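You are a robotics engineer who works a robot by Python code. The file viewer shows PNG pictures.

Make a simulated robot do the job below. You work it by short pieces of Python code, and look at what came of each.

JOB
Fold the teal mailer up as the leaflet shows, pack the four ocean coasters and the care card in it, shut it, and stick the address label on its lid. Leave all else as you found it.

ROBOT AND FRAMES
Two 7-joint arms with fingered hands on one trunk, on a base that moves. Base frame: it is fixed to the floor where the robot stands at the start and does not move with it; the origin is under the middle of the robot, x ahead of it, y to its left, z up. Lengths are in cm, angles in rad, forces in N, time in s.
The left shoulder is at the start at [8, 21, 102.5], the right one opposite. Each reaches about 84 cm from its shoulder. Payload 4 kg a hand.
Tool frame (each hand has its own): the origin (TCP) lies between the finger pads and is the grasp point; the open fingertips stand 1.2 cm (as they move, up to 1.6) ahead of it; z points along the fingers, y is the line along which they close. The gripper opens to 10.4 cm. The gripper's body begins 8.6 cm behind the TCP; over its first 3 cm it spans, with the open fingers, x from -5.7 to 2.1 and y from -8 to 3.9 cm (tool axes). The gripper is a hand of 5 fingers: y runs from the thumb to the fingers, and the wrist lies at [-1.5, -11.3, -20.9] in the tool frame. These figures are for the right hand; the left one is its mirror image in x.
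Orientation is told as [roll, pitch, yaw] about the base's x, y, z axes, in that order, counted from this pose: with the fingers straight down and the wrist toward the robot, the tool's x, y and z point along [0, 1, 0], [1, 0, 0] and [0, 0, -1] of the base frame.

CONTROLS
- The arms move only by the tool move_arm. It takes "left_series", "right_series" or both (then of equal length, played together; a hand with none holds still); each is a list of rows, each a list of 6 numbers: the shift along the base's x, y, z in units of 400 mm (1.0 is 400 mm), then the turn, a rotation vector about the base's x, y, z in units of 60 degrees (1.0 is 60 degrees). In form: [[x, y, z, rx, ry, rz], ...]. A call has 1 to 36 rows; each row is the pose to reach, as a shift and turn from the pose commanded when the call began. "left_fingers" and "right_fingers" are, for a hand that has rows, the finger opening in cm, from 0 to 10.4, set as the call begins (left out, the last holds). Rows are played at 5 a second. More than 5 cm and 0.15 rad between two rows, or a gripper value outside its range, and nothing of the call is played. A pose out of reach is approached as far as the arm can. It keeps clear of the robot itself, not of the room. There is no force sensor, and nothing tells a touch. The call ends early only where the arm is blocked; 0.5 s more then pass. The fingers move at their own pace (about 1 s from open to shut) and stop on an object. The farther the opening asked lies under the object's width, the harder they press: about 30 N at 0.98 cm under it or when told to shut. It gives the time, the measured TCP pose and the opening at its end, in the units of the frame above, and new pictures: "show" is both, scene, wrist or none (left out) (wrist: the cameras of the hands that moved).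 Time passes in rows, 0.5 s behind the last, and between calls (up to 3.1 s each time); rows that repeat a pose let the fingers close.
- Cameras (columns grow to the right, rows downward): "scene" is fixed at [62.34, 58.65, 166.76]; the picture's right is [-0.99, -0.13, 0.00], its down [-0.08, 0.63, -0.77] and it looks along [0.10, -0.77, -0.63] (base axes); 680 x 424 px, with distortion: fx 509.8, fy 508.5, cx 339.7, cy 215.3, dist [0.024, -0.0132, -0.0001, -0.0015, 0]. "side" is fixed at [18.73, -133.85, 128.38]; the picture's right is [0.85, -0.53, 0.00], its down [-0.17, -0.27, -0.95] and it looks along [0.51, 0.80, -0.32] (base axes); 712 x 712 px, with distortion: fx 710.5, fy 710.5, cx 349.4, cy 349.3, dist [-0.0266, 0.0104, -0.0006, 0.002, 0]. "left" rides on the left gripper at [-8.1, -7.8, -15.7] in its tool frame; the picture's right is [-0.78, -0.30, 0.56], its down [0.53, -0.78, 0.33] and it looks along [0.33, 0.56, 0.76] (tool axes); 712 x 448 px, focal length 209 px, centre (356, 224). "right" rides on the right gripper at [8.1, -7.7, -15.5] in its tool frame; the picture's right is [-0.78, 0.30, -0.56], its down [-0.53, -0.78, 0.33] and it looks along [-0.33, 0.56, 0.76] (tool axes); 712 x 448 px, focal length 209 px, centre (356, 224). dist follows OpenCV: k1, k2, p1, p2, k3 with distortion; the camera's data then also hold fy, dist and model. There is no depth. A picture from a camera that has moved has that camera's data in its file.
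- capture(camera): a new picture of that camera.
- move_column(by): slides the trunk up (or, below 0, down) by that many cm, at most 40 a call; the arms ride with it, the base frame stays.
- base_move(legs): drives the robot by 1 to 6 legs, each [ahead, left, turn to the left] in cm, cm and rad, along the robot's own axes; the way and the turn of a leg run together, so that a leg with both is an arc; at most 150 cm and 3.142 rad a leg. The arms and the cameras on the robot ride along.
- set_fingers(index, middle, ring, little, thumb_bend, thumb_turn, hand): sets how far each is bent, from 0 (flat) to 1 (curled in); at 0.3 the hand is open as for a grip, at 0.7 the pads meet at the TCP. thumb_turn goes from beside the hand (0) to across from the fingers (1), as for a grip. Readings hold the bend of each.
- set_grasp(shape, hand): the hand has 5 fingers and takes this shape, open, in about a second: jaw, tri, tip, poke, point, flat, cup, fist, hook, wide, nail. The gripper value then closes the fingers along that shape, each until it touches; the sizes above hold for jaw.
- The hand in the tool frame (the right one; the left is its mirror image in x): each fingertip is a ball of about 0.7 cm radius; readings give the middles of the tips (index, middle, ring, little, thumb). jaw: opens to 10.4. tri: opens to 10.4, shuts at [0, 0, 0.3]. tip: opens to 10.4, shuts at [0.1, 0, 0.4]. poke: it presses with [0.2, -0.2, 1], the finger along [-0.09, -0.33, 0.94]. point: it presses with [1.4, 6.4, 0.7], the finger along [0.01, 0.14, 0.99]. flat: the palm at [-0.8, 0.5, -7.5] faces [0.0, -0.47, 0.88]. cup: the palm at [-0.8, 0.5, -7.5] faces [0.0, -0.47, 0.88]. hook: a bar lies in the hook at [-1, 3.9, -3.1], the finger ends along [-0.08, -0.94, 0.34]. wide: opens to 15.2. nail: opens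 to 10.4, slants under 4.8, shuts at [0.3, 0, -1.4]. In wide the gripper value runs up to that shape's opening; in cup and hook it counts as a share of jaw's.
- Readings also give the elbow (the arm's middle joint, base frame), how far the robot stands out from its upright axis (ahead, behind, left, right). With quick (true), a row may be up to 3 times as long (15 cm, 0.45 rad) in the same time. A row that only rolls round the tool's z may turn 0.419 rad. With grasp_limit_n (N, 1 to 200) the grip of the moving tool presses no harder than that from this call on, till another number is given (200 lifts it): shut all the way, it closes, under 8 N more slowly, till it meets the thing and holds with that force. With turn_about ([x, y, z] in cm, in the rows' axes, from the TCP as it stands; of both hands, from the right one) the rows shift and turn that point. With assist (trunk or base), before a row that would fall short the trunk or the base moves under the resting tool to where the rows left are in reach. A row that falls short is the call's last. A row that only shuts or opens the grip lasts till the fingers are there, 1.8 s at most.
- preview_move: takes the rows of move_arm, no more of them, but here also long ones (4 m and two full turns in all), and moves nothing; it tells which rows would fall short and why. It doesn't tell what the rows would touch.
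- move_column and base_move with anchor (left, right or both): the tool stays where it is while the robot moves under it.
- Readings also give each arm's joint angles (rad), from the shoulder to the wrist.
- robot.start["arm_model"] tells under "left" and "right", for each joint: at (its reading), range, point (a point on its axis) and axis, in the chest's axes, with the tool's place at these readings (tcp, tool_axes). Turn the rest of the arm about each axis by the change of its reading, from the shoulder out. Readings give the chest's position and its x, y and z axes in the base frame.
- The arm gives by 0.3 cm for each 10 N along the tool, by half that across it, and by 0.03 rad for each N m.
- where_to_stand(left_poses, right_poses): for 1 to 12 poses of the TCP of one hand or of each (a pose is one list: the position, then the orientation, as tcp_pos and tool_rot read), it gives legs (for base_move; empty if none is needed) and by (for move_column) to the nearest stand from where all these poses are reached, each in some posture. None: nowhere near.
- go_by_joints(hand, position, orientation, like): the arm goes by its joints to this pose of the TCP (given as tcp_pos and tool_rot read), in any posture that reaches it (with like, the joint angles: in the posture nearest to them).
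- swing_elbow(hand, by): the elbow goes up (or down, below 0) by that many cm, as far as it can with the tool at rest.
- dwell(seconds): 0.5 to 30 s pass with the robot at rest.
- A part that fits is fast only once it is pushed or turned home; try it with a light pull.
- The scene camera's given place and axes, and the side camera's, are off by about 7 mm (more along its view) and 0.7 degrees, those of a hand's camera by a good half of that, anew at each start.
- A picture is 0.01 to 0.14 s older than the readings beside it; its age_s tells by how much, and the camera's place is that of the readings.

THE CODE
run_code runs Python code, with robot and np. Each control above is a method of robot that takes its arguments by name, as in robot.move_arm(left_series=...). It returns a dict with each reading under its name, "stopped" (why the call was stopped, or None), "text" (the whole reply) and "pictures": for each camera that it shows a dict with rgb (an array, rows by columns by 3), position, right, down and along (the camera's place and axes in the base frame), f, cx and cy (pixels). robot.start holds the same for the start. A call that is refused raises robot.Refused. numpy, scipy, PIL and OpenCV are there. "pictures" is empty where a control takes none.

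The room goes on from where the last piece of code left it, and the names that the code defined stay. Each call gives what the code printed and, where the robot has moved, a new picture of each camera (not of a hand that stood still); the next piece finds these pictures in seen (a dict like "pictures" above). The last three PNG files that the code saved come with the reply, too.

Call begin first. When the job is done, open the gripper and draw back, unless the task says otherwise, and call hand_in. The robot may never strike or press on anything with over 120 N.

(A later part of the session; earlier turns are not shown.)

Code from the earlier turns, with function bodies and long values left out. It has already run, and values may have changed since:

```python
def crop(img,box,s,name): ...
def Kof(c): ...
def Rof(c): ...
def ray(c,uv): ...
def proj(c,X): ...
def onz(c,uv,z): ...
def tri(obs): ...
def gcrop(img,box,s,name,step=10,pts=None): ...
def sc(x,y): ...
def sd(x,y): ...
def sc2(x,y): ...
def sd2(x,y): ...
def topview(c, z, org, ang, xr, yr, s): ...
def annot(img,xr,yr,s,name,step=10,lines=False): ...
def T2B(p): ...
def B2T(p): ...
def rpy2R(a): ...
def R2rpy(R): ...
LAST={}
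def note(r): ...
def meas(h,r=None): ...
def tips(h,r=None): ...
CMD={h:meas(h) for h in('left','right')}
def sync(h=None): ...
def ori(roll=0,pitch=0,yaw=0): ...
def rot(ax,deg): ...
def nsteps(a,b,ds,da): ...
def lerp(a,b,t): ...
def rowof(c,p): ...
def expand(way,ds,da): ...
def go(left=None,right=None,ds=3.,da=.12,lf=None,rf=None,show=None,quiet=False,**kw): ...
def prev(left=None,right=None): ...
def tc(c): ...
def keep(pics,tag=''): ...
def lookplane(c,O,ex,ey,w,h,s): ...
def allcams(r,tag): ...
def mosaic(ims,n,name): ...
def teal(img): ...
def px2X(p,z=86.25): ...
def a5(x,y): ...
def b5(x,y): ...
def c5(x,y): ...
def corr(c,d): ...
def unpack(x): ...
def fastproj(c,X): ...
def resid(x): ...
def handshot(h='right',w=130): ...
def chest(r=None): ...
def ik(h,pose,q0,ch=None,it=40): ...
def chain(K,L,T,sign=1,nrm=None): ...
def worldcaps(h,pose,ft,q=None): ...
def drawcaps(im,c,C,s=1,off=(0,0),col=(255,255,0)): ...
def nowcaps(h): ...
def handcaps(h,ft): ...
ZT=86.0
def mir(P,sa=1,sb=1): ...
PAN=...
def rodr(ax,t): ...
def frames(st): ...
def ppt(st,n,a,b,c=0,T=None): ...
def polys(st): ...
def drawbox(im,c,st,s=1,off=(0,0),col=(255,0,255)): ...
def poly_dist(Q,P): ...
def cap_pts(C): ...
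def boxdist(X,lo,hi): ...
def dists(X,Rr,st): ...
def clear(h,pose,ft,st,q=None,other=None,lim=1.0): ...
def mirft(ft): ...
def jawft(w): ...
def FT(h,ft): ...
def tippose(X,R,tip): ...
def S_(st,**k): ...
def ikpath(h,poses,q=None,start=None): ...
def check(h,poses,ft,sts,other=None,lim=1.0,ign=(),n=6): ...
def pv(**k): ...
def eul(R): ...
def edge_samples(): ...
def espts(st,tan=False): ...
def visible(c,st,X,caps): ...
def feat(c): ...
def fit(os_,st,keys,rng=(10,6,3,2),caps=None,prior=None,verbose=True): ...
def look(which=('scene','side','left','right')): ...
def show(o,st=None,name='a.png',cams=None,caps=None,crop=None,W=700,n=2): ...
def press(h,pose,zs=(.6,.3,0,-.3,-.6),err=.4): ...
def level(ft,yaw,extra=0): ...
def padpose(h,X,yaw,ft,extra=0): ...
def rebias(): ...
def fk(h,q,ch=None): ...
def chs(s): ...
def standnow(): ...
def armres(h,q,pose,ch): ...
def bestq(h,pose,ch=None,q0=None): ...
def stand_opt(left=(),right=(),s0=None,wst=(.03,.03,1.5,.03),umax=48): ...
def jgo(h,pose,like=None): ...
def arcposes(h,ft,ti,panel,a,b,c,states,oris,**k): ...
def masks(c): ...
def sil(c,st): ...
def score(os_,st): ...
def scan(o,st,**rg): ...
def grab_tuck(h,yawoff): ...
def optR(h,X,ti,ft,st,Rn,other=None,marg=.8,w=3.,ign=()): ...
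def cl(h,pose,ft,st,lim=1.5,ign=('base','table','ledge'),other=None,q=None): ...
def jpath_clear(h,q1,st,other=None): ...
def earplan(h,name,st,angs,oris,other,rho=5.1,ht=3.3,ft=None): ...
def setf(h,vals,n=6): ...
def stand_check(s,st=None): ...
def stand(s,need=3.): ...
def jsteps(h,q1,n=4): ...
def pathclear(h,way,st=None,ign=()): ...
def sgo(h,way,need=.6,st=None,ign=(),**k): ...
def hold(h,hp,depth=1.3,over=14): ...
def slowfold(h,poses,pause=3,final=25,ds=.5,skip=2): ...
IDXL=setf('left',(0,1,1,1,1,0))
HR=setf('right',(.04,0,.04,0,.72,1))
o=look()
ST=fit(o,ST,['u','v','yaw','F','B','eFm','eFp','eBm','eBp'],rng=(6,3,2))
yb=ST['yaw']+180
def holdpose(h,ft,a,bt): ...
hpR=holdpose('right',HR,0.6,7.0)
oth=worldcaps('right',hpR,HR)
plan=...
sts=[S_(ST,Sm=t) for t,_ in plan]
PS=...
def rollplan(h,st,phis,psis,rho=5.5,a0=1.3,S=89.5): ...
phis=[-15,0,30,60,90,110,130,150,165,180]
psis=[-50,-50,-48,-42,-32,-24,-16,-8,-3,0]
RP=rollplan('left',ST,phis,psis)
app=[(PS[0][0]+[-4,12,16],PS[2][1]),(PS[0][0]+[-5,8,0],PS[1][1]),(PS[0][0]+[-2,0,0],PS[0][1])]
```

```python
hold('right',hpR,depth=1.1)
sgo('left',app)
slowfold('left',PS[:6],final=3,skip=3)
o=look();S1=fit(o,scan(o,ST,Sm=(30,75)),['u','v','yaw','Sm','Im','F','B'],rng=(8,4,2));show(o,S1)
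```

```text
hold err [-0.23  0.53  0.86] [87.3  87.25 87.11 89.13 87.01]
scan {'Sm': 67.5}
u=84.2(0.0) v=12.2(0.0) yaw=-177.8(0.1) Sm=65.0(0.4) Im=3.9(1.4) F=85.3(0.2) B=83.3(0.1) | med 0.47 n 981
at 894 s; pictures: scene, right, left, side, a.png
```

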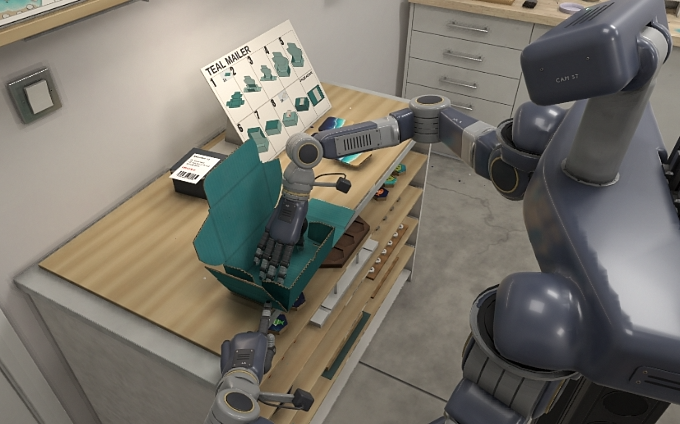

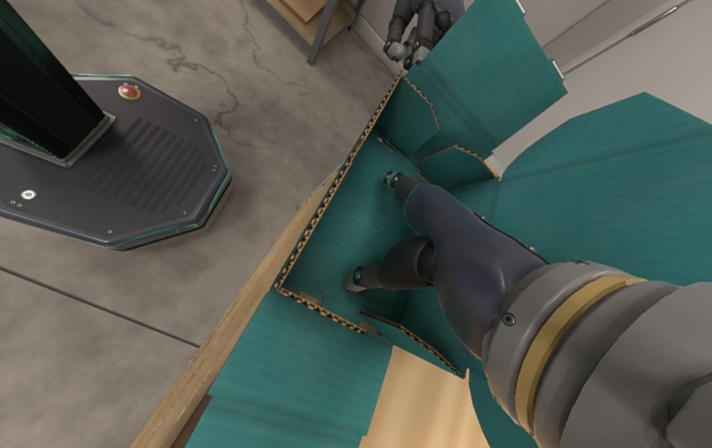

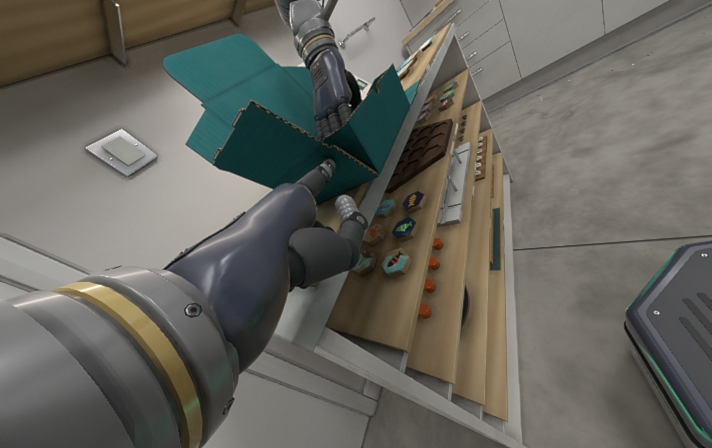

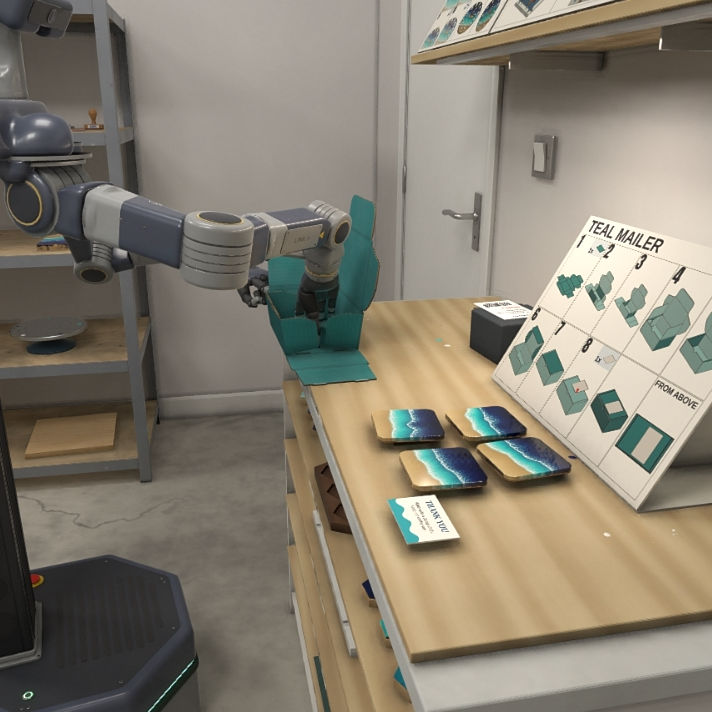

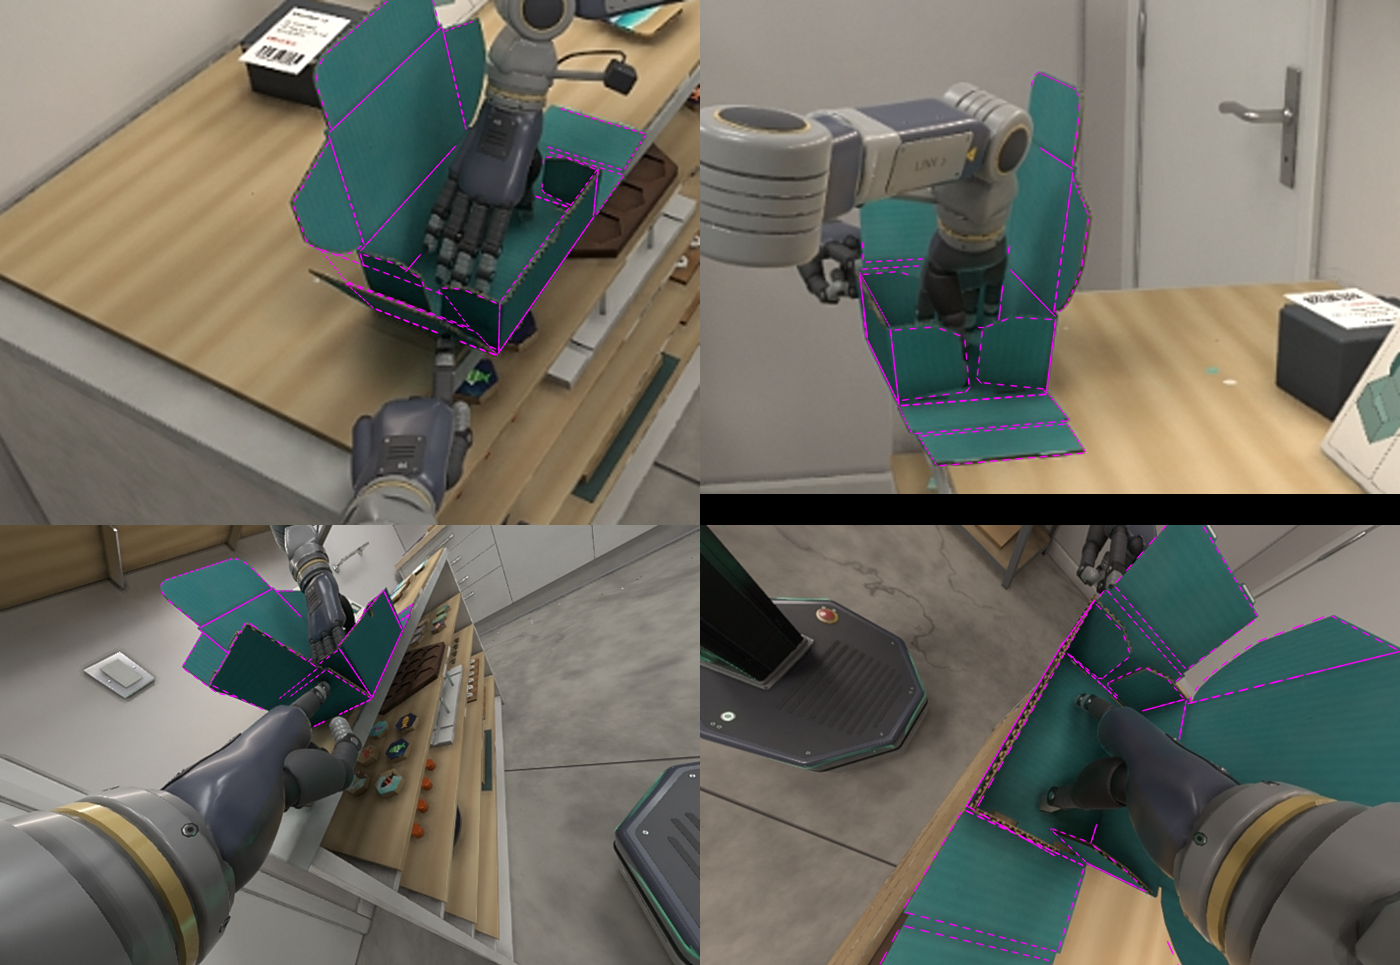

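```python
slowfold('left',PS[6:],final=30,skip=0)
o=look();S1=fit(o,scan(o,ST,Sm=(75,95)),['u','v','yaw','Sm','Im','F','B'],rng=(6,3,2));show(o,S1,'b.png')
go(left=[PS[6],PS[5],(PS[5][0]+[-2,6,2],None)],ds=1,quiet=True)
o=look();ST=fit(o,scan(o,S_(S1,Im=0),Sm=(55,95)),['u','v','yaw','Sm','F','B'],rng=(6,3,2))
```

```text
scan {'Sm': 89.2}
u=84.2(0.0) v=12.1(0.0) yaw=-177.7(0.1) Sm=92.2(0.6) Im=-4.7(1.4) F=85.6(0.2) B=83.4(0.1) | med 0.51 n 1002
scan {'Sm': 68.3}
u=84.2(0.0) v=12.1(0.0) yaw=-177.8(0.1) Sm=68.4(0.2) F=85.1(0.2) B=83.1(0.1) | med 0.39 n 992
at 934 s; pictures: scene, left, side, b.png
```

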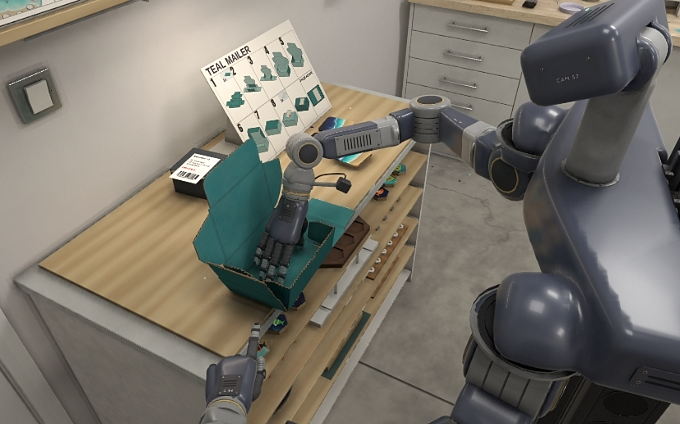

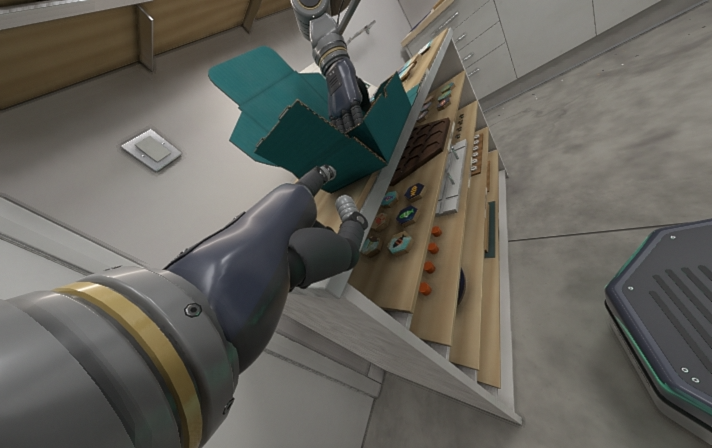

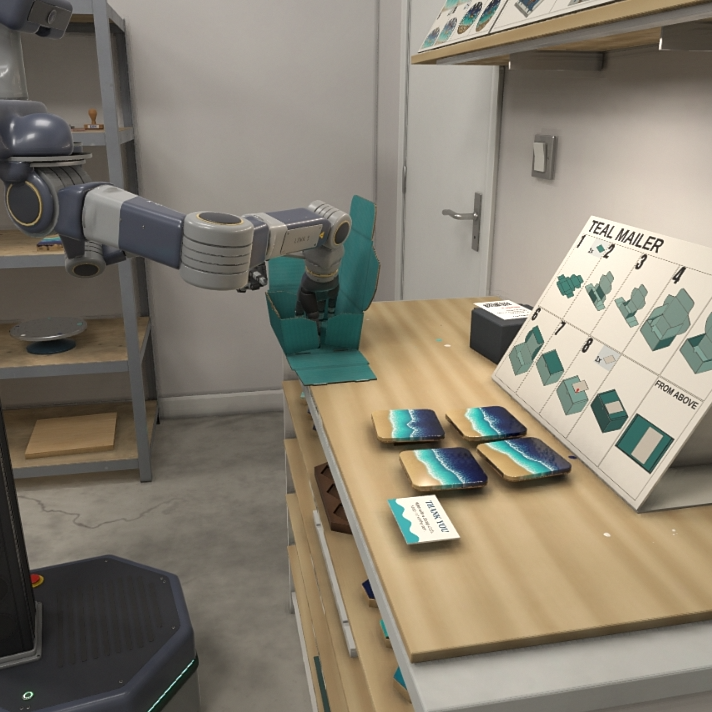

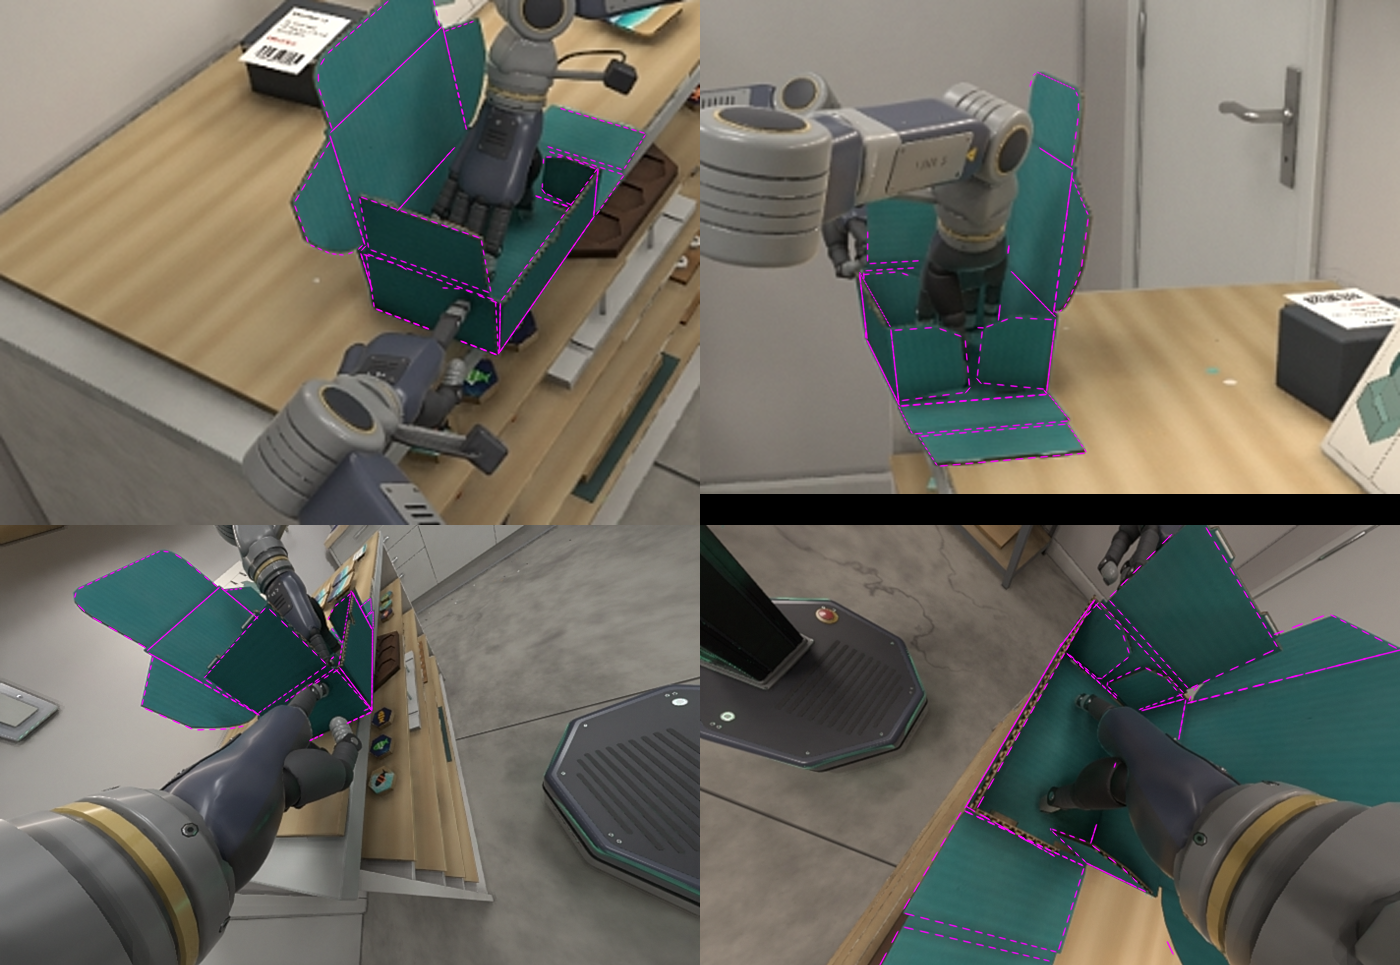

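```python
sgo('left',[(np.array([72,48,108]),ori(0,-10,-45))])
p,R=meas('right');go(right=(p+[0,0,1.2],CMD['right'][1]),ds=.6,quiet=True)
ftR=np.array(LAST['right_fingertips'])
tgt=S_(ST,u=83.8,yaw=-181.5,F=85)
pp=tippose(ppt(tgt,'base',1.0,6.8)*[1,1,0]+[0,0,ZT+2.3],level(ftR,85.5),ftR[4])
dF=min(d for d,a,b in clear('right',pp,ftR,tgt,lim=8) if b=='F');print(dF,[x for x in clear('right',(pp[0]-[dF,0,0],pp[1]),ftR,tgt,lim=1.2)])
pull=(pp[0]-[dF,0,0],pp[1])
go(right=[(CMD['right'][0]*[1,0,0]+pull[0]*[0,1,1],pull[1]),pull],ds=.6,quiet=True)
go(right=(pull[0]+[3,0,0],None),ds=1,quiet=True)
o=look();ST=fit(o,scan(o,ST,u=(82,86),yaw=(-186,-175)),['u','v','yaw','F','B','Sm'],rng=(8,4,2))
sgo('right',[(CMD['right'][0]+[0,0,13],None),(np.array([78,-18,112]),ori(0,-10,45))],need=.3)
IDX=setf('right',(0,1,1,1,1,0));HL=setf('left',(.04,0,.04,0,.72,1));print(HL)
stand([31,10,np.radians(-10),116])
o=look();ST=fit(o,ST,['u','v','yaw','F','B','Sm','eFp','eBp'],rng=(6,3,2));yb=ST['yaw']+180
hpL=holdpose('left',HL,0.6,7.0);oth=worldcaps('left',hpL,HL)
print(cl('left',hpL,HL,ST,2))
sts=[S_(ST,Sp=t) for t,_ in plan]
PS=[optR('right',ppt(s_,'Sp',a_,16.2,-.9),0,IDX,s_,ori(e[0],e[1],-e[2]),other=oth) for s_,(t,e),a_ in zip(sts,plan,[5.3,5.3,5.3,5.2,5,4.8,4.5,4.2])]
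for p,s_ in zip(PS,sts): print(p[0],eul(p[1]),cl('right',p,IDX,s_,1.2,('Sp','Pp','Ip'),oth))
app=[(PS[0][0]+[-4,-12,16],PS[2][1]),(PS[0][0]+[-5,-8,0],PS[1][1]),(PS[0][0]+[-2,0,0],PS[0][1])]
print(pathclear('right',app));pv(right=app+PS);pv(left=[(hpL[0]+[-1,0,17],hpL[1]),hpL])
```

```text
4.85 [(0.02, 't0', 'F'), (0.09, 'm0', 'F'), (0.09, 't4', 'F'), (0.17, 'm4', 'F'), (0.18, 'p0', 'F'), (0.29, 'p4', 'F')]
scan {'u': 84.0, 'yaw': -178.7}
u=83.9(0.0) v=12.1(0.0) yaw=-178.8(0.1) F=84.9(0.2) B=83.0(0.1) Sm=68.2(0.2) | med 0.45 n 1109
[[-1.16  9.19 -1.99]
 [ 1.17 10.58 -1.99]
 [ 3.25  9.23 -1.83]
 [ 5.27  7.53 -3.77]
 [ 0.19 -1.86  0.61]]
sweep (5.2, 'left', 't2', 'tuck')
stand now [30.67  9.91] -9.6 116.1
u=83.8(0.0) v=12.1(0.0) yaw=-178.8(0.1) F=83.7(0.3) B=82.8(0.1) Sm=68.3(0.2) eFp=89.2(1.2) eBp=101.1(0.8) | med 0.40 n 1285
p4/eFm:1.6 t3/B:1.7 m4/eFm:1.8 t4/eFm:1.9 m3/B:1.9
[77.31 -6.99 74.66] [  1. -56.  44.] t0/ledge:0.4 t0/table:0.5
[76.6  -8.17 76.35] [  0. -49.  45.] t0/ledge:0.4 t0/table:0.5
[76.32 -8.87 78.31] [ -0. -44.  48.] t0/table:0.8
[76.22 -9.34 80.41] [ -0. -38.  52.] 
[76.35 -9.42 82.45] [ -0. -32.  56.] p3/table:1.0 m3/table:1.1 p3/ledge:1.1
[76.56 -9.23 84.46] [  0. -25.  60.] 
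[77.17 -8.76 86.25] [  0. -18.  65.] 
[77.98 -8.02 87.57] [  0. -12.  70.] t0/eFp:0.5
(1.3, 't0', 'Sp', '29/29')
every row is in reach
every row is in reach
at 963 s; pictures: scene, right, left, side
```

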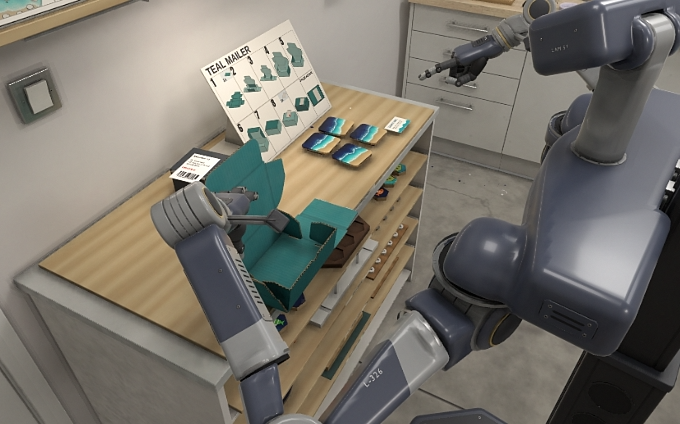

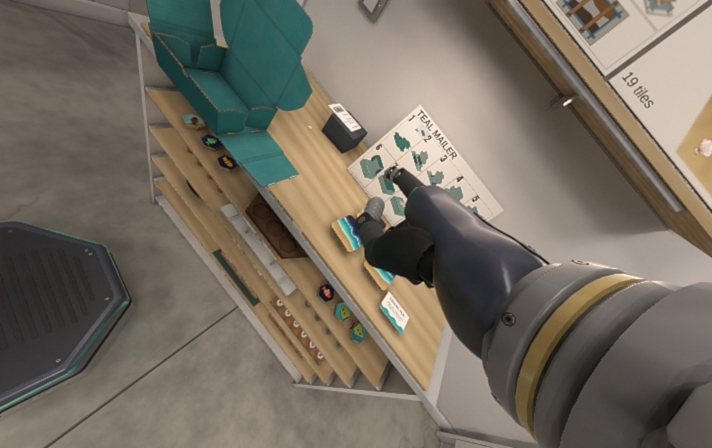

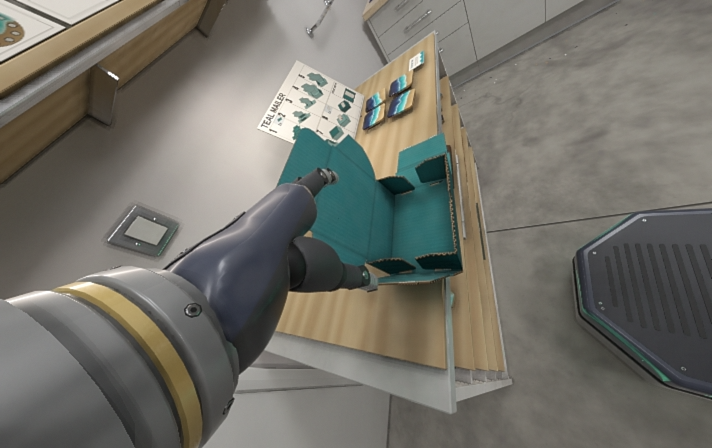

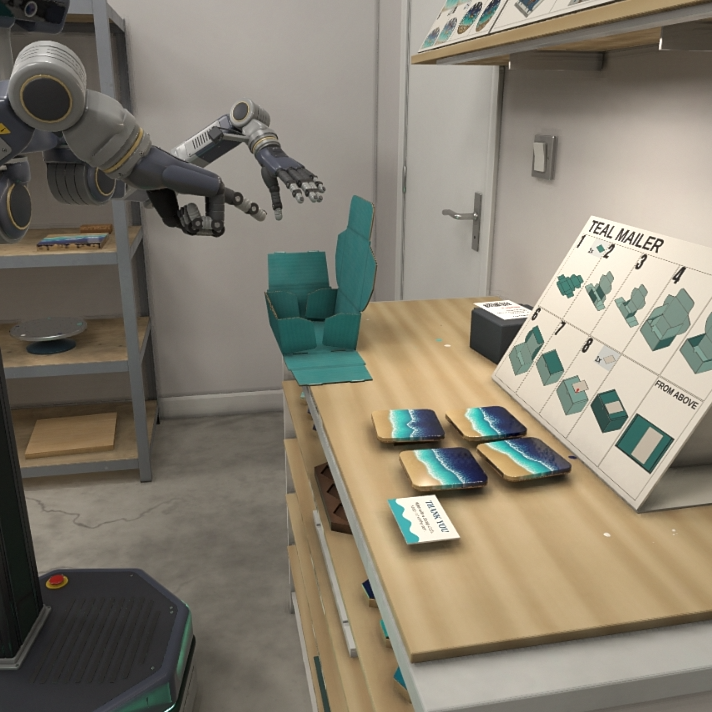

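```python
for i in(0,1): PS[i]=(PS[i][0]+[-.2,0,0],PS[i][1])
hold('left',hpL,depth=1.1,over=17)
sgo('right',app)
slowfold('right',PS[:6],final=3,skip=3)
o=look();S1=fit(o,scan(o,ST,Sp=(30,75)),['u','v','yaw','Sp','F','B'],rng=(8,4,2))
if abs(S1['Sp']-62)<8 and abs(S1['yaw']-ST['yaw'])<2:
    slowfold('right',PS[6:],final=30,skip=0)
    o=look();S1=fit(o,scan(o,ST,Sp=(75,95)),['u','v','yaw','Sp','F','B'],rng=(6,3,2));show(o,S1,'b.png')
    go(right=[PS[6],PS[5],(PS[5][0]+[-2,-6,2],None)],ds=1,quiet=True)
    o=look();ST=fit(o,scan(o,S1,Sp=(55,95)),['u','v','yaw','Sp','F','B','eBp'],rng=(6,3,2))
```

```text
hold err [-0.07 -0.29  0.85] [87.25 87.   87.13 89.39 86.92]
scan {'Sp': 61.9}
u=83.8(0.0) v=12.1(0.0) yaw=-179.3(0.1) Sp=60.8(0.2) F=82.4(0.2) B=83.0(0.1) | med 0.48 n 838
scan {'Sp': 89.2}
u=83.7(0.0) v=12.1(0.0) yaw=-179.2(0.1) Sp=88.3(0.3) F=81.9(0.2) B=82.8(0.1) | med 0.48 n 808
scan {'Sp': 70.0}
u=83.7(0.0) v=12.2(0.0) yaw=-179.5(0.1) Sp=67.9(0.2) F=82.1(0.2) B=82.5(0.1) eBp=100.4(0.6) | med 0.47 n 862
at 1030 s; pictures: scene, right, left, side, b.png
```

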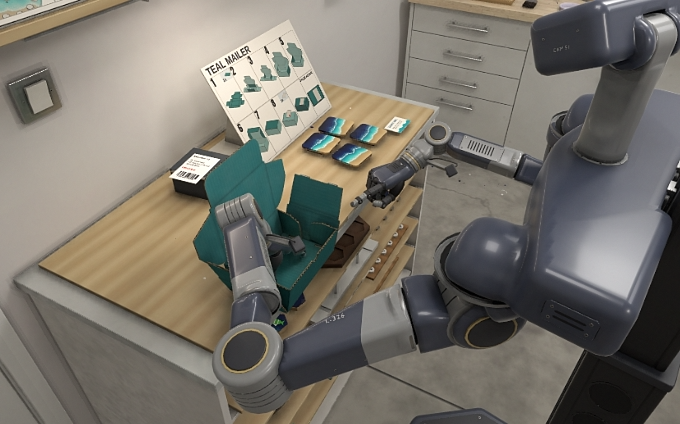

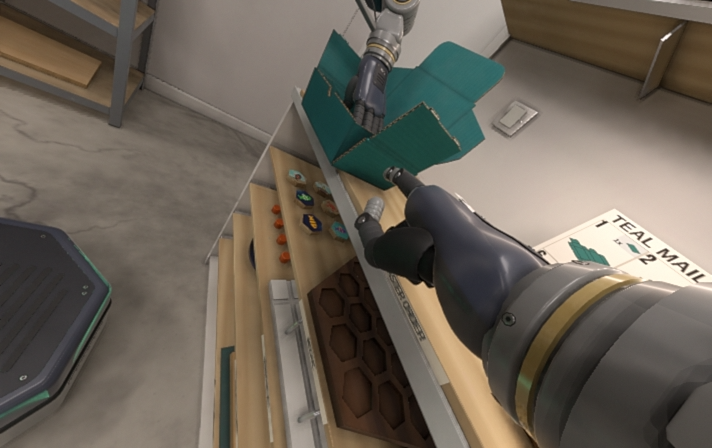

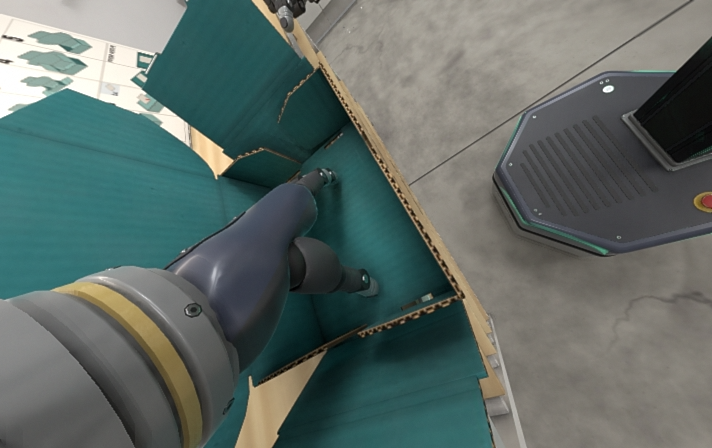

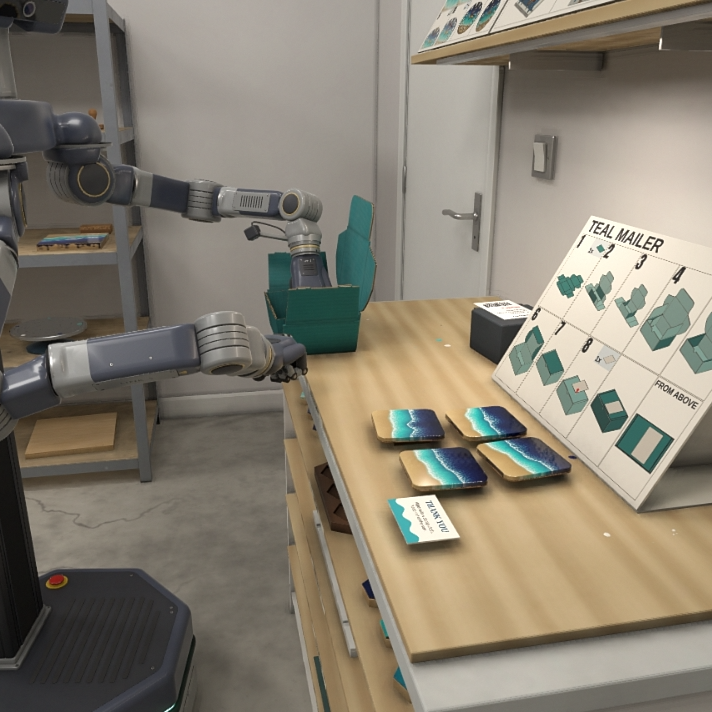

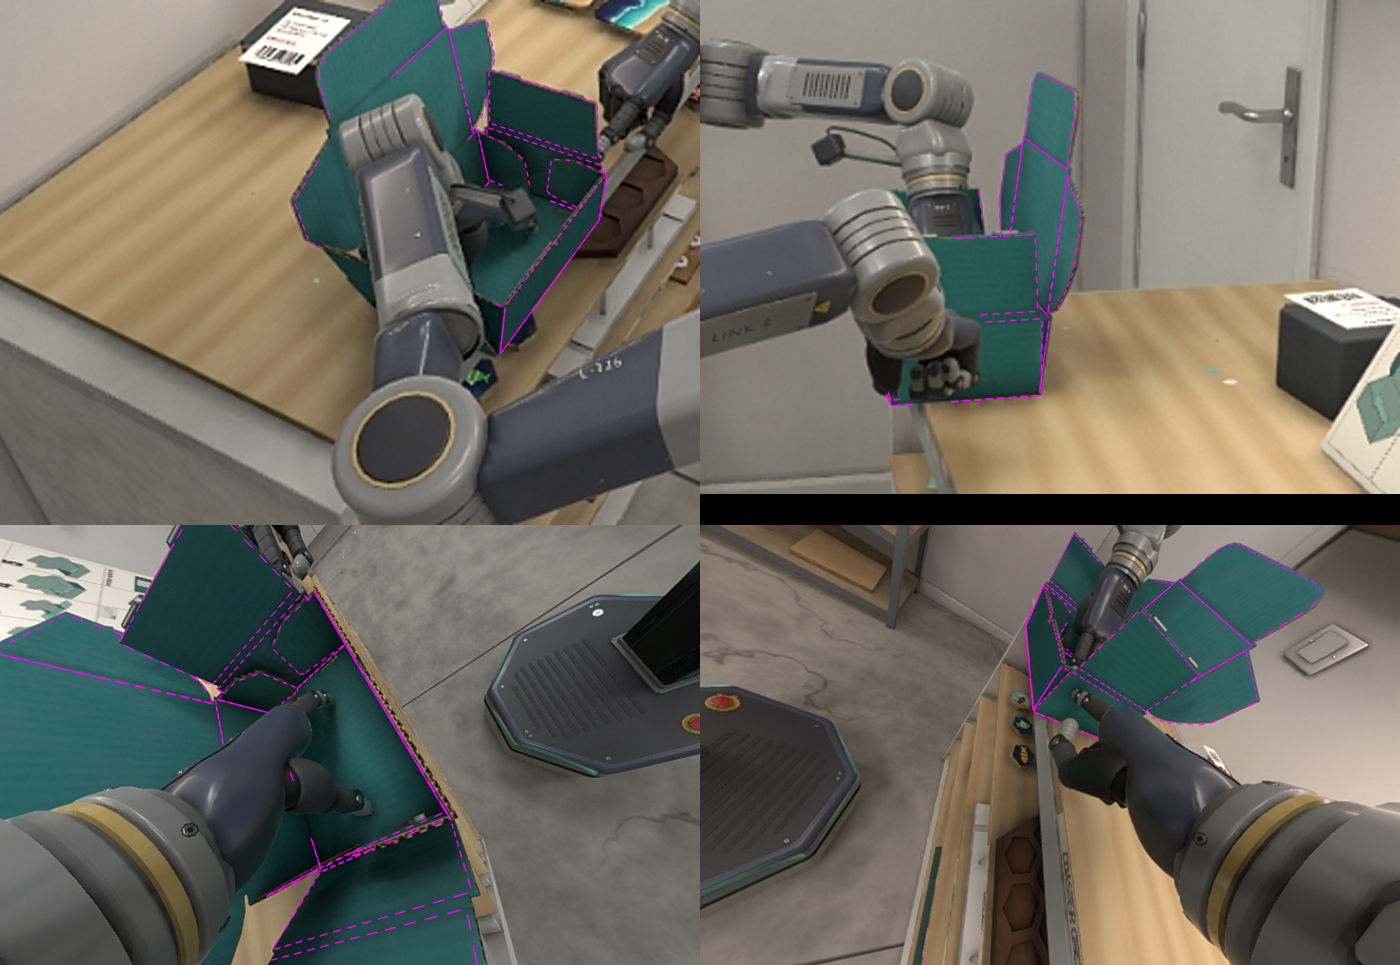

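```python
import inspect
o=look()
print(ST)
print(standnow())
for h in ('left','right'):
    print(h, meas(h))
show(o,ST,'now.png')
```

```text
{'u': 83.70648800580972, 'v': 12.163234055633662, 'yaw': -179.4748276632182, 'B': 82.49898234601106, 'lid': -0.5977690868057874, 'tuck': 0, 'rb': 0, 'dz': 0, 'F': 82.08041819547779, 'eFp': 89.1782049367202, 'eBp': 100.3524750103749, 'eFm': 91.27177904632387, 'eBm': 91.83270668880346, 'dm': 1.1400373547694667, 'Sm': 68.26344476945062, 'Im': 0, 'Sp': 67.85152341439299}
[ 30.47   9.88  -0.17 115.98]
left (array([82.91, 16.89, 87.07]), array([[ 1.  ,  0.03,  0.01],
       [ 0.03, -0.98,  0.19],
       [ 0.01, -0.19, -0.98]]))
right (array([ 74.59, -15.08,  86.42]), array([[-0.87,  0.45,  0.22],
       [ 0.5 ,  0.79,  0.36],
       [-0.01,  0.42, -0.91]]))
at 1030 s; pictures: now.png
```

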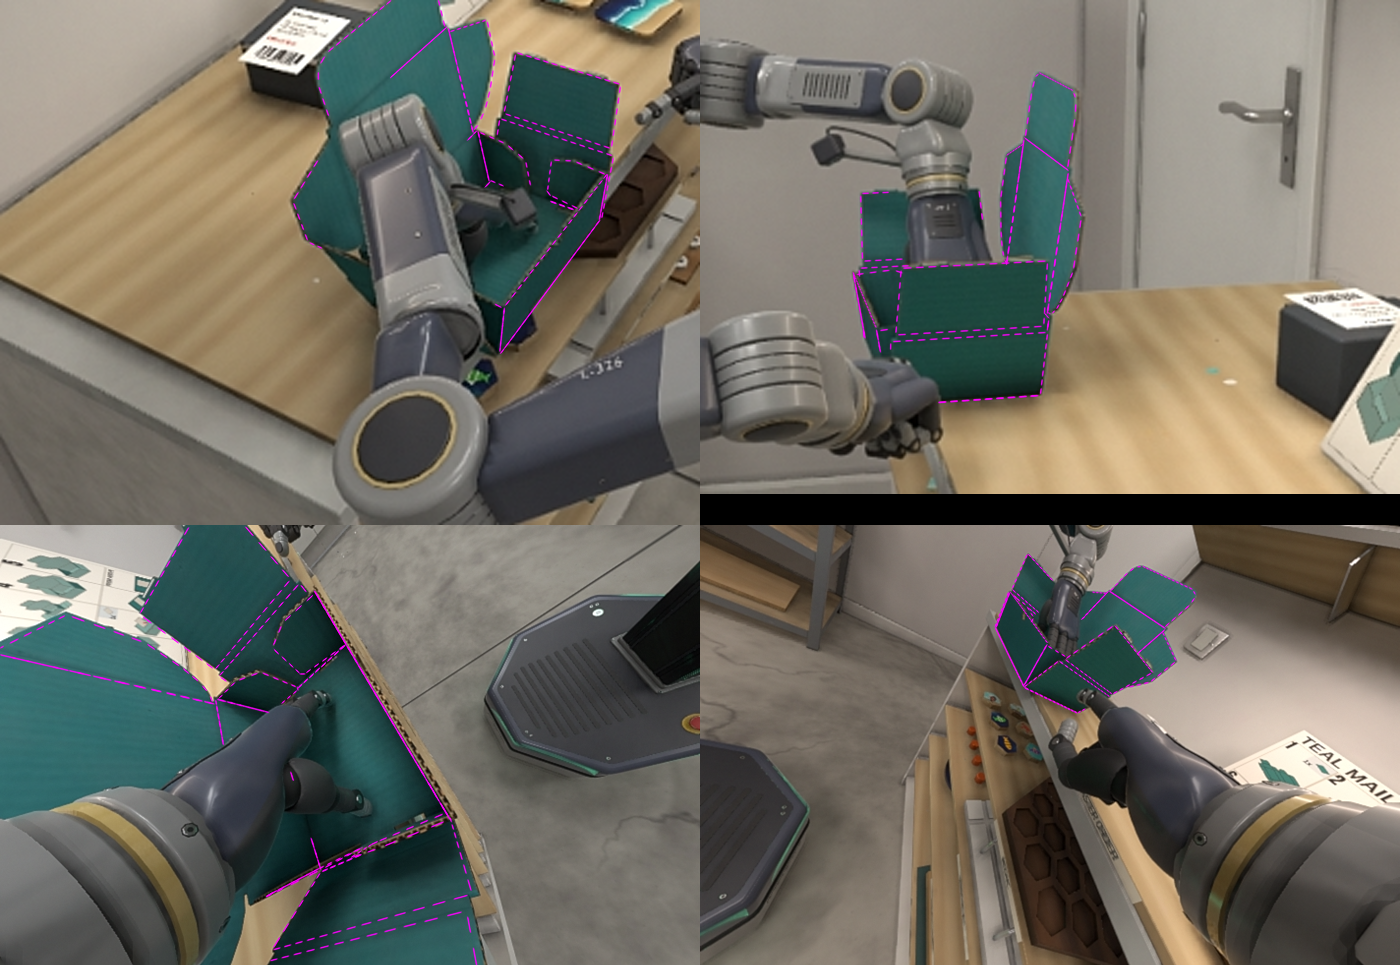

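```python
phis=[-15,0,30,60,90,110,130,150,165,180];psis=[-50,-50,-48,-42,-32,-24,-16,-8,-3,0]
RP=rollplan('right',ST,phis,psis)
ftL=np.array(LAST['left_fingertips'])
T=frames(ST)['base'];print('left tips in box',((tips('left')-T[1])@T[0]).round(1))
oth=nowcaps('left')
for ph,w,p,s_,th in RP:
    print(ph,w,p[0].round(1),'thumb h %.1f'%th,'| R:',cl('right',p,FT('right',jawft(w)),s_,1.0,other=oth),'| L:',cl('left',meas('left'),ftL,s_,1.5))
print(PAN)
```

```text
left tips in box [[ 1.7  4.7  1.1]
 [-0.3  6.   0.9]
 [-2.7  4.6  1. ]
 [-4.6  3.3  3.2]
 [ 0.5 -7.1  0.8]]
-15 10.4 [82.6 -4.7 94.8] thumb h 4.0 | R: t1/Ip:0.1 t0/Ip:0.1 m1/Ip:0.2 t2/Ip:0.2 m2/Ip:0.8 t3/Ip:0.9 | L: 
0 10.4 [82.5 -3.3 95.2] thumb h 4.4 | R: t1/Ip:0.1 t0/Ip:0.1 t2/Ip:0.3 m1/Ip:0.5 | L: 
30 10.4 [82.5 -0.4 95.1] thumb h 4.4 | R: t1/Ip:0.0 t0/Ip:0.1 t2/Ip:0.4 | L: 
60 10.4 [82.5  1.8 93.8] thumb h 3.5 | R: t1/Ip:0.0 t0/Ip:0.1 t2/Ip:0.5 | L: 
90 6.7 [82.5  4.1 92.9] thumb h 4.4 | R: t1/Ip:0.0 t4/Sp:0.1 t0/Ip:0.1 t4/eFp:0.4 t2/Ip:0.4 | L: p1/Ip:1.2 p3/Ip:1.2 m3/Ip:1.3
110 6.2 [82.5  4.2 91.5] thumb h 3.6 | R: t1/Ip:0.1 t4/Sp:0.1 t0/Ip:0.1 t4/eFp:0.3 t2/Ip:0.4 t1/other:0.8 | L: p1/Ip:-0.3 m1/Ip:-0.1 m3/Ip:0.1 p0/Ip:0.1 t3/Ip:0.2 m0/Ip:0.2 p2/Ip:0.6 m2/Ip:0.7
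130 5.2 [82.5  4.  90.3] thumb h 2.9 | R: m1/other:-0.1 t1/other:-0.1 t4/Sp:0.0 t1/Ip:0.1 t0/Ip:0.1 t2/Ip:0.3 t4/eFp:0.3 t2/other:0.5 | L: m1/Ip:-0.7 m0/Ip:-0.1 t0/Ip:-0.0 m2/Ip:0.2 t3/Ip:0.3 t2/Ip:0.3 t1/Ip:0.4 p1/Ip:0.9
150 3.8 [82.5  3.4 89.2] thumb h 2.4 | R: m1/other:-0.4 t1/other:-0.4 t4/Sp:0.0 t1/Ip:0.1 t0/Ip:0.1 t2/Ip:0.3 m2/other:0.3 t2/other:0.3 | L: t1/Ip:-0.3 m1/Ip:0.3 t0/Ip:0.7 t2/Ip:0.8 m0/Ip:1.4
165 2.55 [82.5  2.8 88.6] thumb h 2.1 | R: m1/other:-0.3 t1/other:-0.2 t4/Sp:0.0 t1/Ip:0.1 t0/Ip:0.1 t2/Ip:0.2 t4/eFp:0.3 m2/other:0.4 | L: t1/Ip:1.0
180 1.15 [82.5  2.2 88.2] thumb h 1.8 | R: t2/eBp:-0.6 t3/eBp:-0.2 t1/eBp:-0.0 t4/Sp:0.0 t0/Ip:0.1 t1/Ip:0.1 t2/Ip:0.1 t3/Ip:0.2 | L: 
[('base', None, None, None, [(6.65, 10.3), (6.65, -10.3), (-6.65, -10.3), (-6.65, 10.3)]), ('F', 'base', (6.65, 0), (1, 0), [(6.65, 9.95), (13.75, 9.95), (13.75, -9.95), (6.65, -9.95)]), ('B', 'base', (-6.65, 0), (-1, 0), [(-6.65, 9.95), (-13.68, 9.95), (-13.68, -9.95), (-6.65, -9.95)]), ('lid', 'B', (-13.68, 0), (-1, 0), [(-13.68, 9.15), (-26.63, 9.15), (-26.63, -9.15), (-13.68, -9.15)]), ('tuck', 'lid', (-26.63, 0), (-1, 0), [(-26.63, 8.7), (-31.2, 8.7), (-32.55, 8.1), (-33.15, 6.7), (-33.15, -6.7), (-32.55, -8.1), (-31.2, -8.7), (-26.63, -8.7)]), ('eFp', 'F', (0, 9.95), (0, 1), [(7.0, 9.95), (7.0, 15.9), (7.35, 16.25), (12.0, 16.25), (13.25, 13.8), (13.45, 9.95)]), ('eBp', 'B', (0, 9.95), (0, 1), [(-7.0, 9.95), (-7.0, 15.9), (-7.35, 16.25), (-12.0, 16.25), (-13.25, 13.8), (-13.45, 9.95)]), ('dp', 'lid', (0, 9.15), (0, 1), [(-14.0, 9.15), (-14.2, 10.4), (-15.0, 11.9), (-16.5, 13.4), (-19.3, 15.35), (-23.85, 15.35), (-26.0, 9.15)]), ('Sp', 'base', (0, 10.3), (0, 1), [(6.75, 10.3), (6.75, 17.45), (-6.75, 17.45), (-6.75, 10.3)]), ('Pp', 'Sp', (0, 17.45), (0, 1), [(6.35, 17.45), (6.35, 18.15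), (-6.35, 18.15), (-6.35, 17.45)]), ('Ip', 'Pp', (0, 18.15), (0, 1), [(6.35, 18.15), (6.05, 25.0), (-6.05, 25.0), (-6.35, 18.15)]), ('eFm', 'F', (0, -9.95), (0, -1), [(7.0, -9.95), (7.0, -15.9), (7.35, -16.25), (12.0, -16.25), (13.25, -13.8), (13.45, -9.95)]), ('eBm', 'B', (0, -9.95), (0, -1), [(-7.0, -9.95), (-7.0, -15.9), (-7.35, -16.25), (-12.0, -16.25), (-13.25, -13.8), (-13.45, -9.95)]), ('dm', 'lid', (0, -9.15), (0, -1), [(-14.0, -9.15), (-14.2, -10.4), (-15.0, -11.9), (-16.5, -13.4), (-19.3, -15.35), (-23.85, -15.35), (-26.0, -9.15)]), ('Sm', 'base', (0, -10.3), (0, -1), [(6.75, -10.3), (6.75, -17.45), (-6.75, -17.45), (-6.75, -10.3)]), ('Pm', 'Sm', (0, -17.45), (0, -1), [(6.35, -17.45), (6.35, -18.15), (-6.35, -18.15), (-6.35, -17.45)]), ('Im', 'Pm', (0, -18.15), (0, -1), [(6.35, -18.15), (6.05, -25.0), (-6.05, -25.0), (-6.35, -18.15)])]
at 1030 s; pictures: none, as the robot has not moved
```

```python
p,R=CMD['left']
go(left=(p+[0,0,3],R),ds=.8)
ftj=FT('left',jawft(6.0))
yb=ST['yaw']+180
best=[]
for bt in (-6.8,-6.3):
  for ex in (0,-10,-20):
    R=level(ftj,yb-90,ex);X=ppt(ST,'base',0.5,bt);X[2]=ZT+1.1
    hp=tippose(X,R,ftj[4])
    print(bt,ex,hp[0].round(1),cl('left',hp,ftj,ST,2.0), '|', [ (ph,cl('left',hp,ftj,s_,1.0)) for ph,w,p_,s_,th in RP[4:7]])
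print(eul(R),eul(CMD['left'][1]))
```

```text
left tcp [82.9  17.15 89.21] err [-0.04 -0.02 -0.03] rot err 0.4 w 10.35 q [0.771, 1.379, -1.489, 1.436, 1.67, -1.288, -0.761]
-6.8 0 [83.2 15.3 87.5] p4/eFm:0.6 m4/eFm:1.0 p4/eBm:1.2 wrist/Im:1.4 t4/eFm:1.4 m4/eBm:1.5 t4/eBm:1.7 | [(90, 'p4/eFm:0.6'), (110, 'p1/Ip:0.0 m1/Ip:0.1 p2/Ip:0.5 m2/Ip:0.6 p4/eFm:0.6 p0/Ip:0.9'), (130, 'p4/eFm:0.6')]
-6.8 -10 [83.2 15.4 88.1] wrist/Im:-1.3 flange/Im:-0.5 p4/eFm:-0.3 m4/eFm:0.1 p4/eBm:0.6 m4/eBm:1.0 t4/eFm:1.0 t4/eBm:1.3 | [(90, 'wrist/Im:-1.3 flange/Im:-0.5 p4/eFm:-0.3 m4/eFm:0.1 p4/eBm:0.6 p1/Ip:0.9'), (110, 'wrist/Im:-1.3 flange/Im:-0.5 p4/eFm:-0.3 m4/eFm:0.1 p4/eBm:0.6 m1/Ip:0.9'), (130, 'wrist/Im:-1.3 flange/Im:-0.5 p4/eFm:-0.3 m4/eFm:0.1 p4/eBm:0.6')]
-6.8 -20 [83.2 15.6 88.7] wrist/Im:-3.1 flange/Im:-3.0 p4/eFm:-1.0 m4/eFm:-0.6 p4/eBm:0.3 cam/Im:0.5 m4/eBm:0.6 t4/eFm:0.7 | [(90, 'wrist/Im:-3.1 flange/Im:-3.0 p4/eFm:-1.0 m4/eFm:-0.6 p4/eBm:0.3 cam/Im:0.5 m4/eBm:0.6 t4/eFm:0.7'), (110, 'wrist/Im:-3.1 flange/Im:-3.0 p4/eFm:-1.0 m4/eFm:-0.6 p4/eBm:0.3 cam/Im:0.5 m4/eBm:0.6 t4/eFm:0.7'), (130, 'wrist/Im:-3.1 flange/Im:-3.0 p4/eFm:-1.0 m4/eFm:-0.6 p4/eBm:0.3 cam/Im:0.5 m4/eBm:0.6 t4/eFm:0.7')]
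-6.3 0 [83.2 14.8 87.5] p4/eFm:1.1 m4/eFm:1.5 p4/eBm:1.6 wrist/Im:1.8 t4/eFm:1.9 m4/eBm:2.0 | [(90, 'p1/Ip:0.6 p2/Ip:0.9'), (110, 'p1/Ip:-0.4 m1/Ip:-0.3 p2/Ip:-0.0 m2/Ip:0.1 p0/Ip:0.5 m0/Ip:0.6'), (130, 'm1/Ip:1.0')]
-6.3 -10 [83.2 14.9 88.1] wrist/Im:-1.0 flange/Im:-0.1 p4/eFm:0.2 m4/eFm:0.6 p4/eBm:0.9 m4/eBm:1.3 t4/eFm:1.5 t4/eBm:1.8 | [(90, 'wrist/Im:-1.0 flange/Im:-0.1 p4/eFm:0.2 p1/Ip:0.6 m4/eFm:0.6 m1/Ip:0.7 p2/Ip:0.8 m2/Ip:0.9'), (110, 'wrist/Im:-1.0 flange/Im:-0.1 p4/eFm:0.2 m1/Ip:0.4 m4/eFm:0.6 p1/Ip:0.8 m2/Ip:0.8 p4/eBm:0.9'), (130, 'wrist/Im:-1.0 flange/Im:-0.1 p4/eFm:0.2 m4/eFm:0.6 p4/eBm:0.9')]
-6.3 -20 [83.2 15.1 88.7] wrist/Im:-3.3 flange/Im:-2.8 p4/eFm:-0.7 m4/eFm:-0.2 p4/eBm:0.4 cam/Im:0.4 m4/eBm:0.8 t4/eFm:1.2 | [(90, 'wrist/Im:-3.3 flange/Im:-2.8 p4/eFm:-0.7 m4/eFm:-0.2 p4/eBm:0.4 cam/Im:0.4 m4/eBm:0.8'), (110, 'wrist/Im:-3.3 flange/Im:-2.8 p4/eFm:-0.7 m4/eFm:-0.2 p4/eBm:0.4 cam/Im:0.4 m4/eBm:0.8'), (130, 'wrist/Im:-3.3 flange/Im:-2.8 p4/eFm:-0.7 m4/eFm:-0.2 p4/eBm:0.4 cam/Im:0.4 m4/eBm:0.8')]
[ -0. -21. -89.] [  0.  11. -89.]
at 1031 s; pictures: scene, left, side
```

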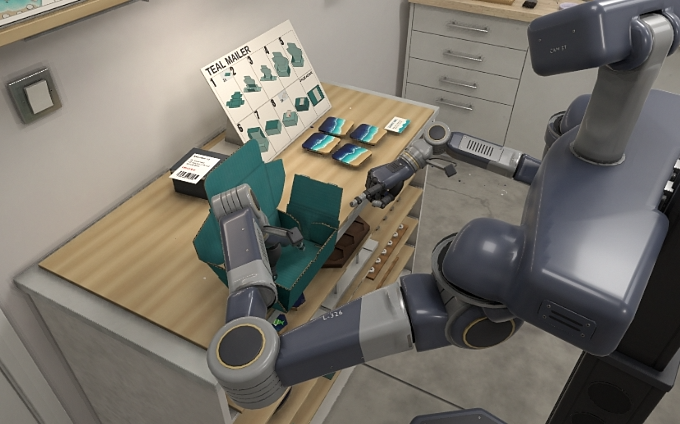

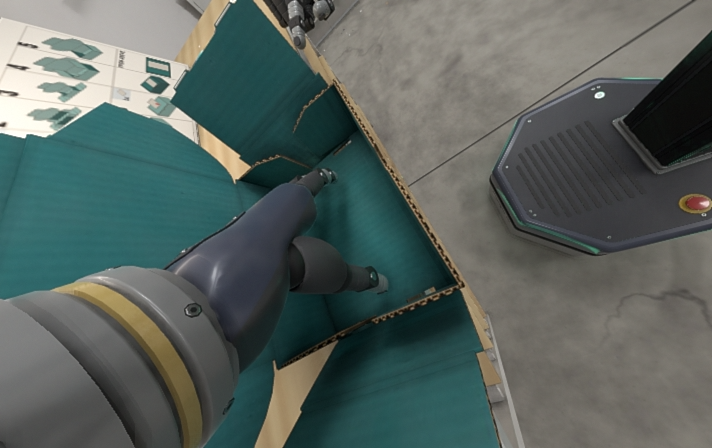

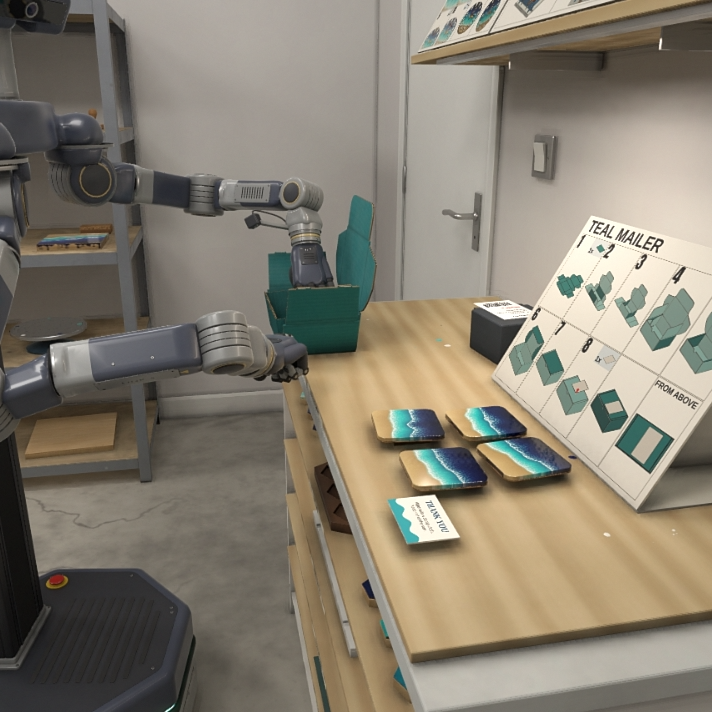

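```python
R=ori(0,0,yb-90);X=ppt(ST,'base',0.5,-1.0);X[2]=ZT+11
print(pathclear('left',[(CMD['left'][0]+[0,-.5,8],CMD['left'][1]),(X,R)]))
sgo('left',[(CMD['left'][0]+[0,-.5,8],CMD['left'][1]),(X,R)],need=.3)
note(robot.set_grasp(shape='jaw',hand='left'))
go(left=[(X,R)]*3,lf=4.5)
note(robot.dwell(seconds=1))
ftj=np.array(LAST['left_fingertips']);print(ftj)
R=level(ftj,yb-90,0);X=ppt(ST,'base',0.5,-6.6);X[2]=ZT+1.1
hpL2=tippose(X,R,ftj[4])
print(cl('left',hpL2,ftj,ST,2.0), '|', [ (ph,cl('left',hpL2,ftj,s_,1.5)) for ph,w,p_,s_,th in RP[4:7]])
pv(left=hpL2)
```

```text
(1.7, 't4', 'eFm', '1/7')
left tcp [83.21 13.18 96.91] err [ 0.01  0.03 -0.09] rot err 0.2 w 4.48 q [0.745, 1.412, -1.312, 1.422, 1.812, -1.323, -0.766]
[[-0.62  2.9   0.37]
 [ 1.14  2.96  0.43]
 [ 2.77  3.04 -0.01]
 [ 4.28  3.22 -1.2 ]
 [ 0.   -2.99  0.38]]
p4/eFm:0.8 wrist/Im:1.1 m4/eFm:1.2 p4/eBm:1.4 t4/eFm:1.7 m4/eBm:1.8 flange/Im:1.9 t4/eBm:1.9 | [(90, 'p4/eFm:0.8 wrist/Im:1.1 m4/eFm:1.2 p4/eBm:1.4'), (110, 'p4/eFm:0.8 p1/Ip:0.9 m1/Ip:1.0 wrist/Im:1.1 m4/eFm:1.2 p2/Ip:1.3 m2/Ip:1.4 p4/eBm:1.4'), (130, 'p4/eFm:0.8 wrist/Im:1.1 m4/eFm:1.2 p4/eBm:1.4')]
every row is in reach
at 1037 s; pictures: scene, left, side
```

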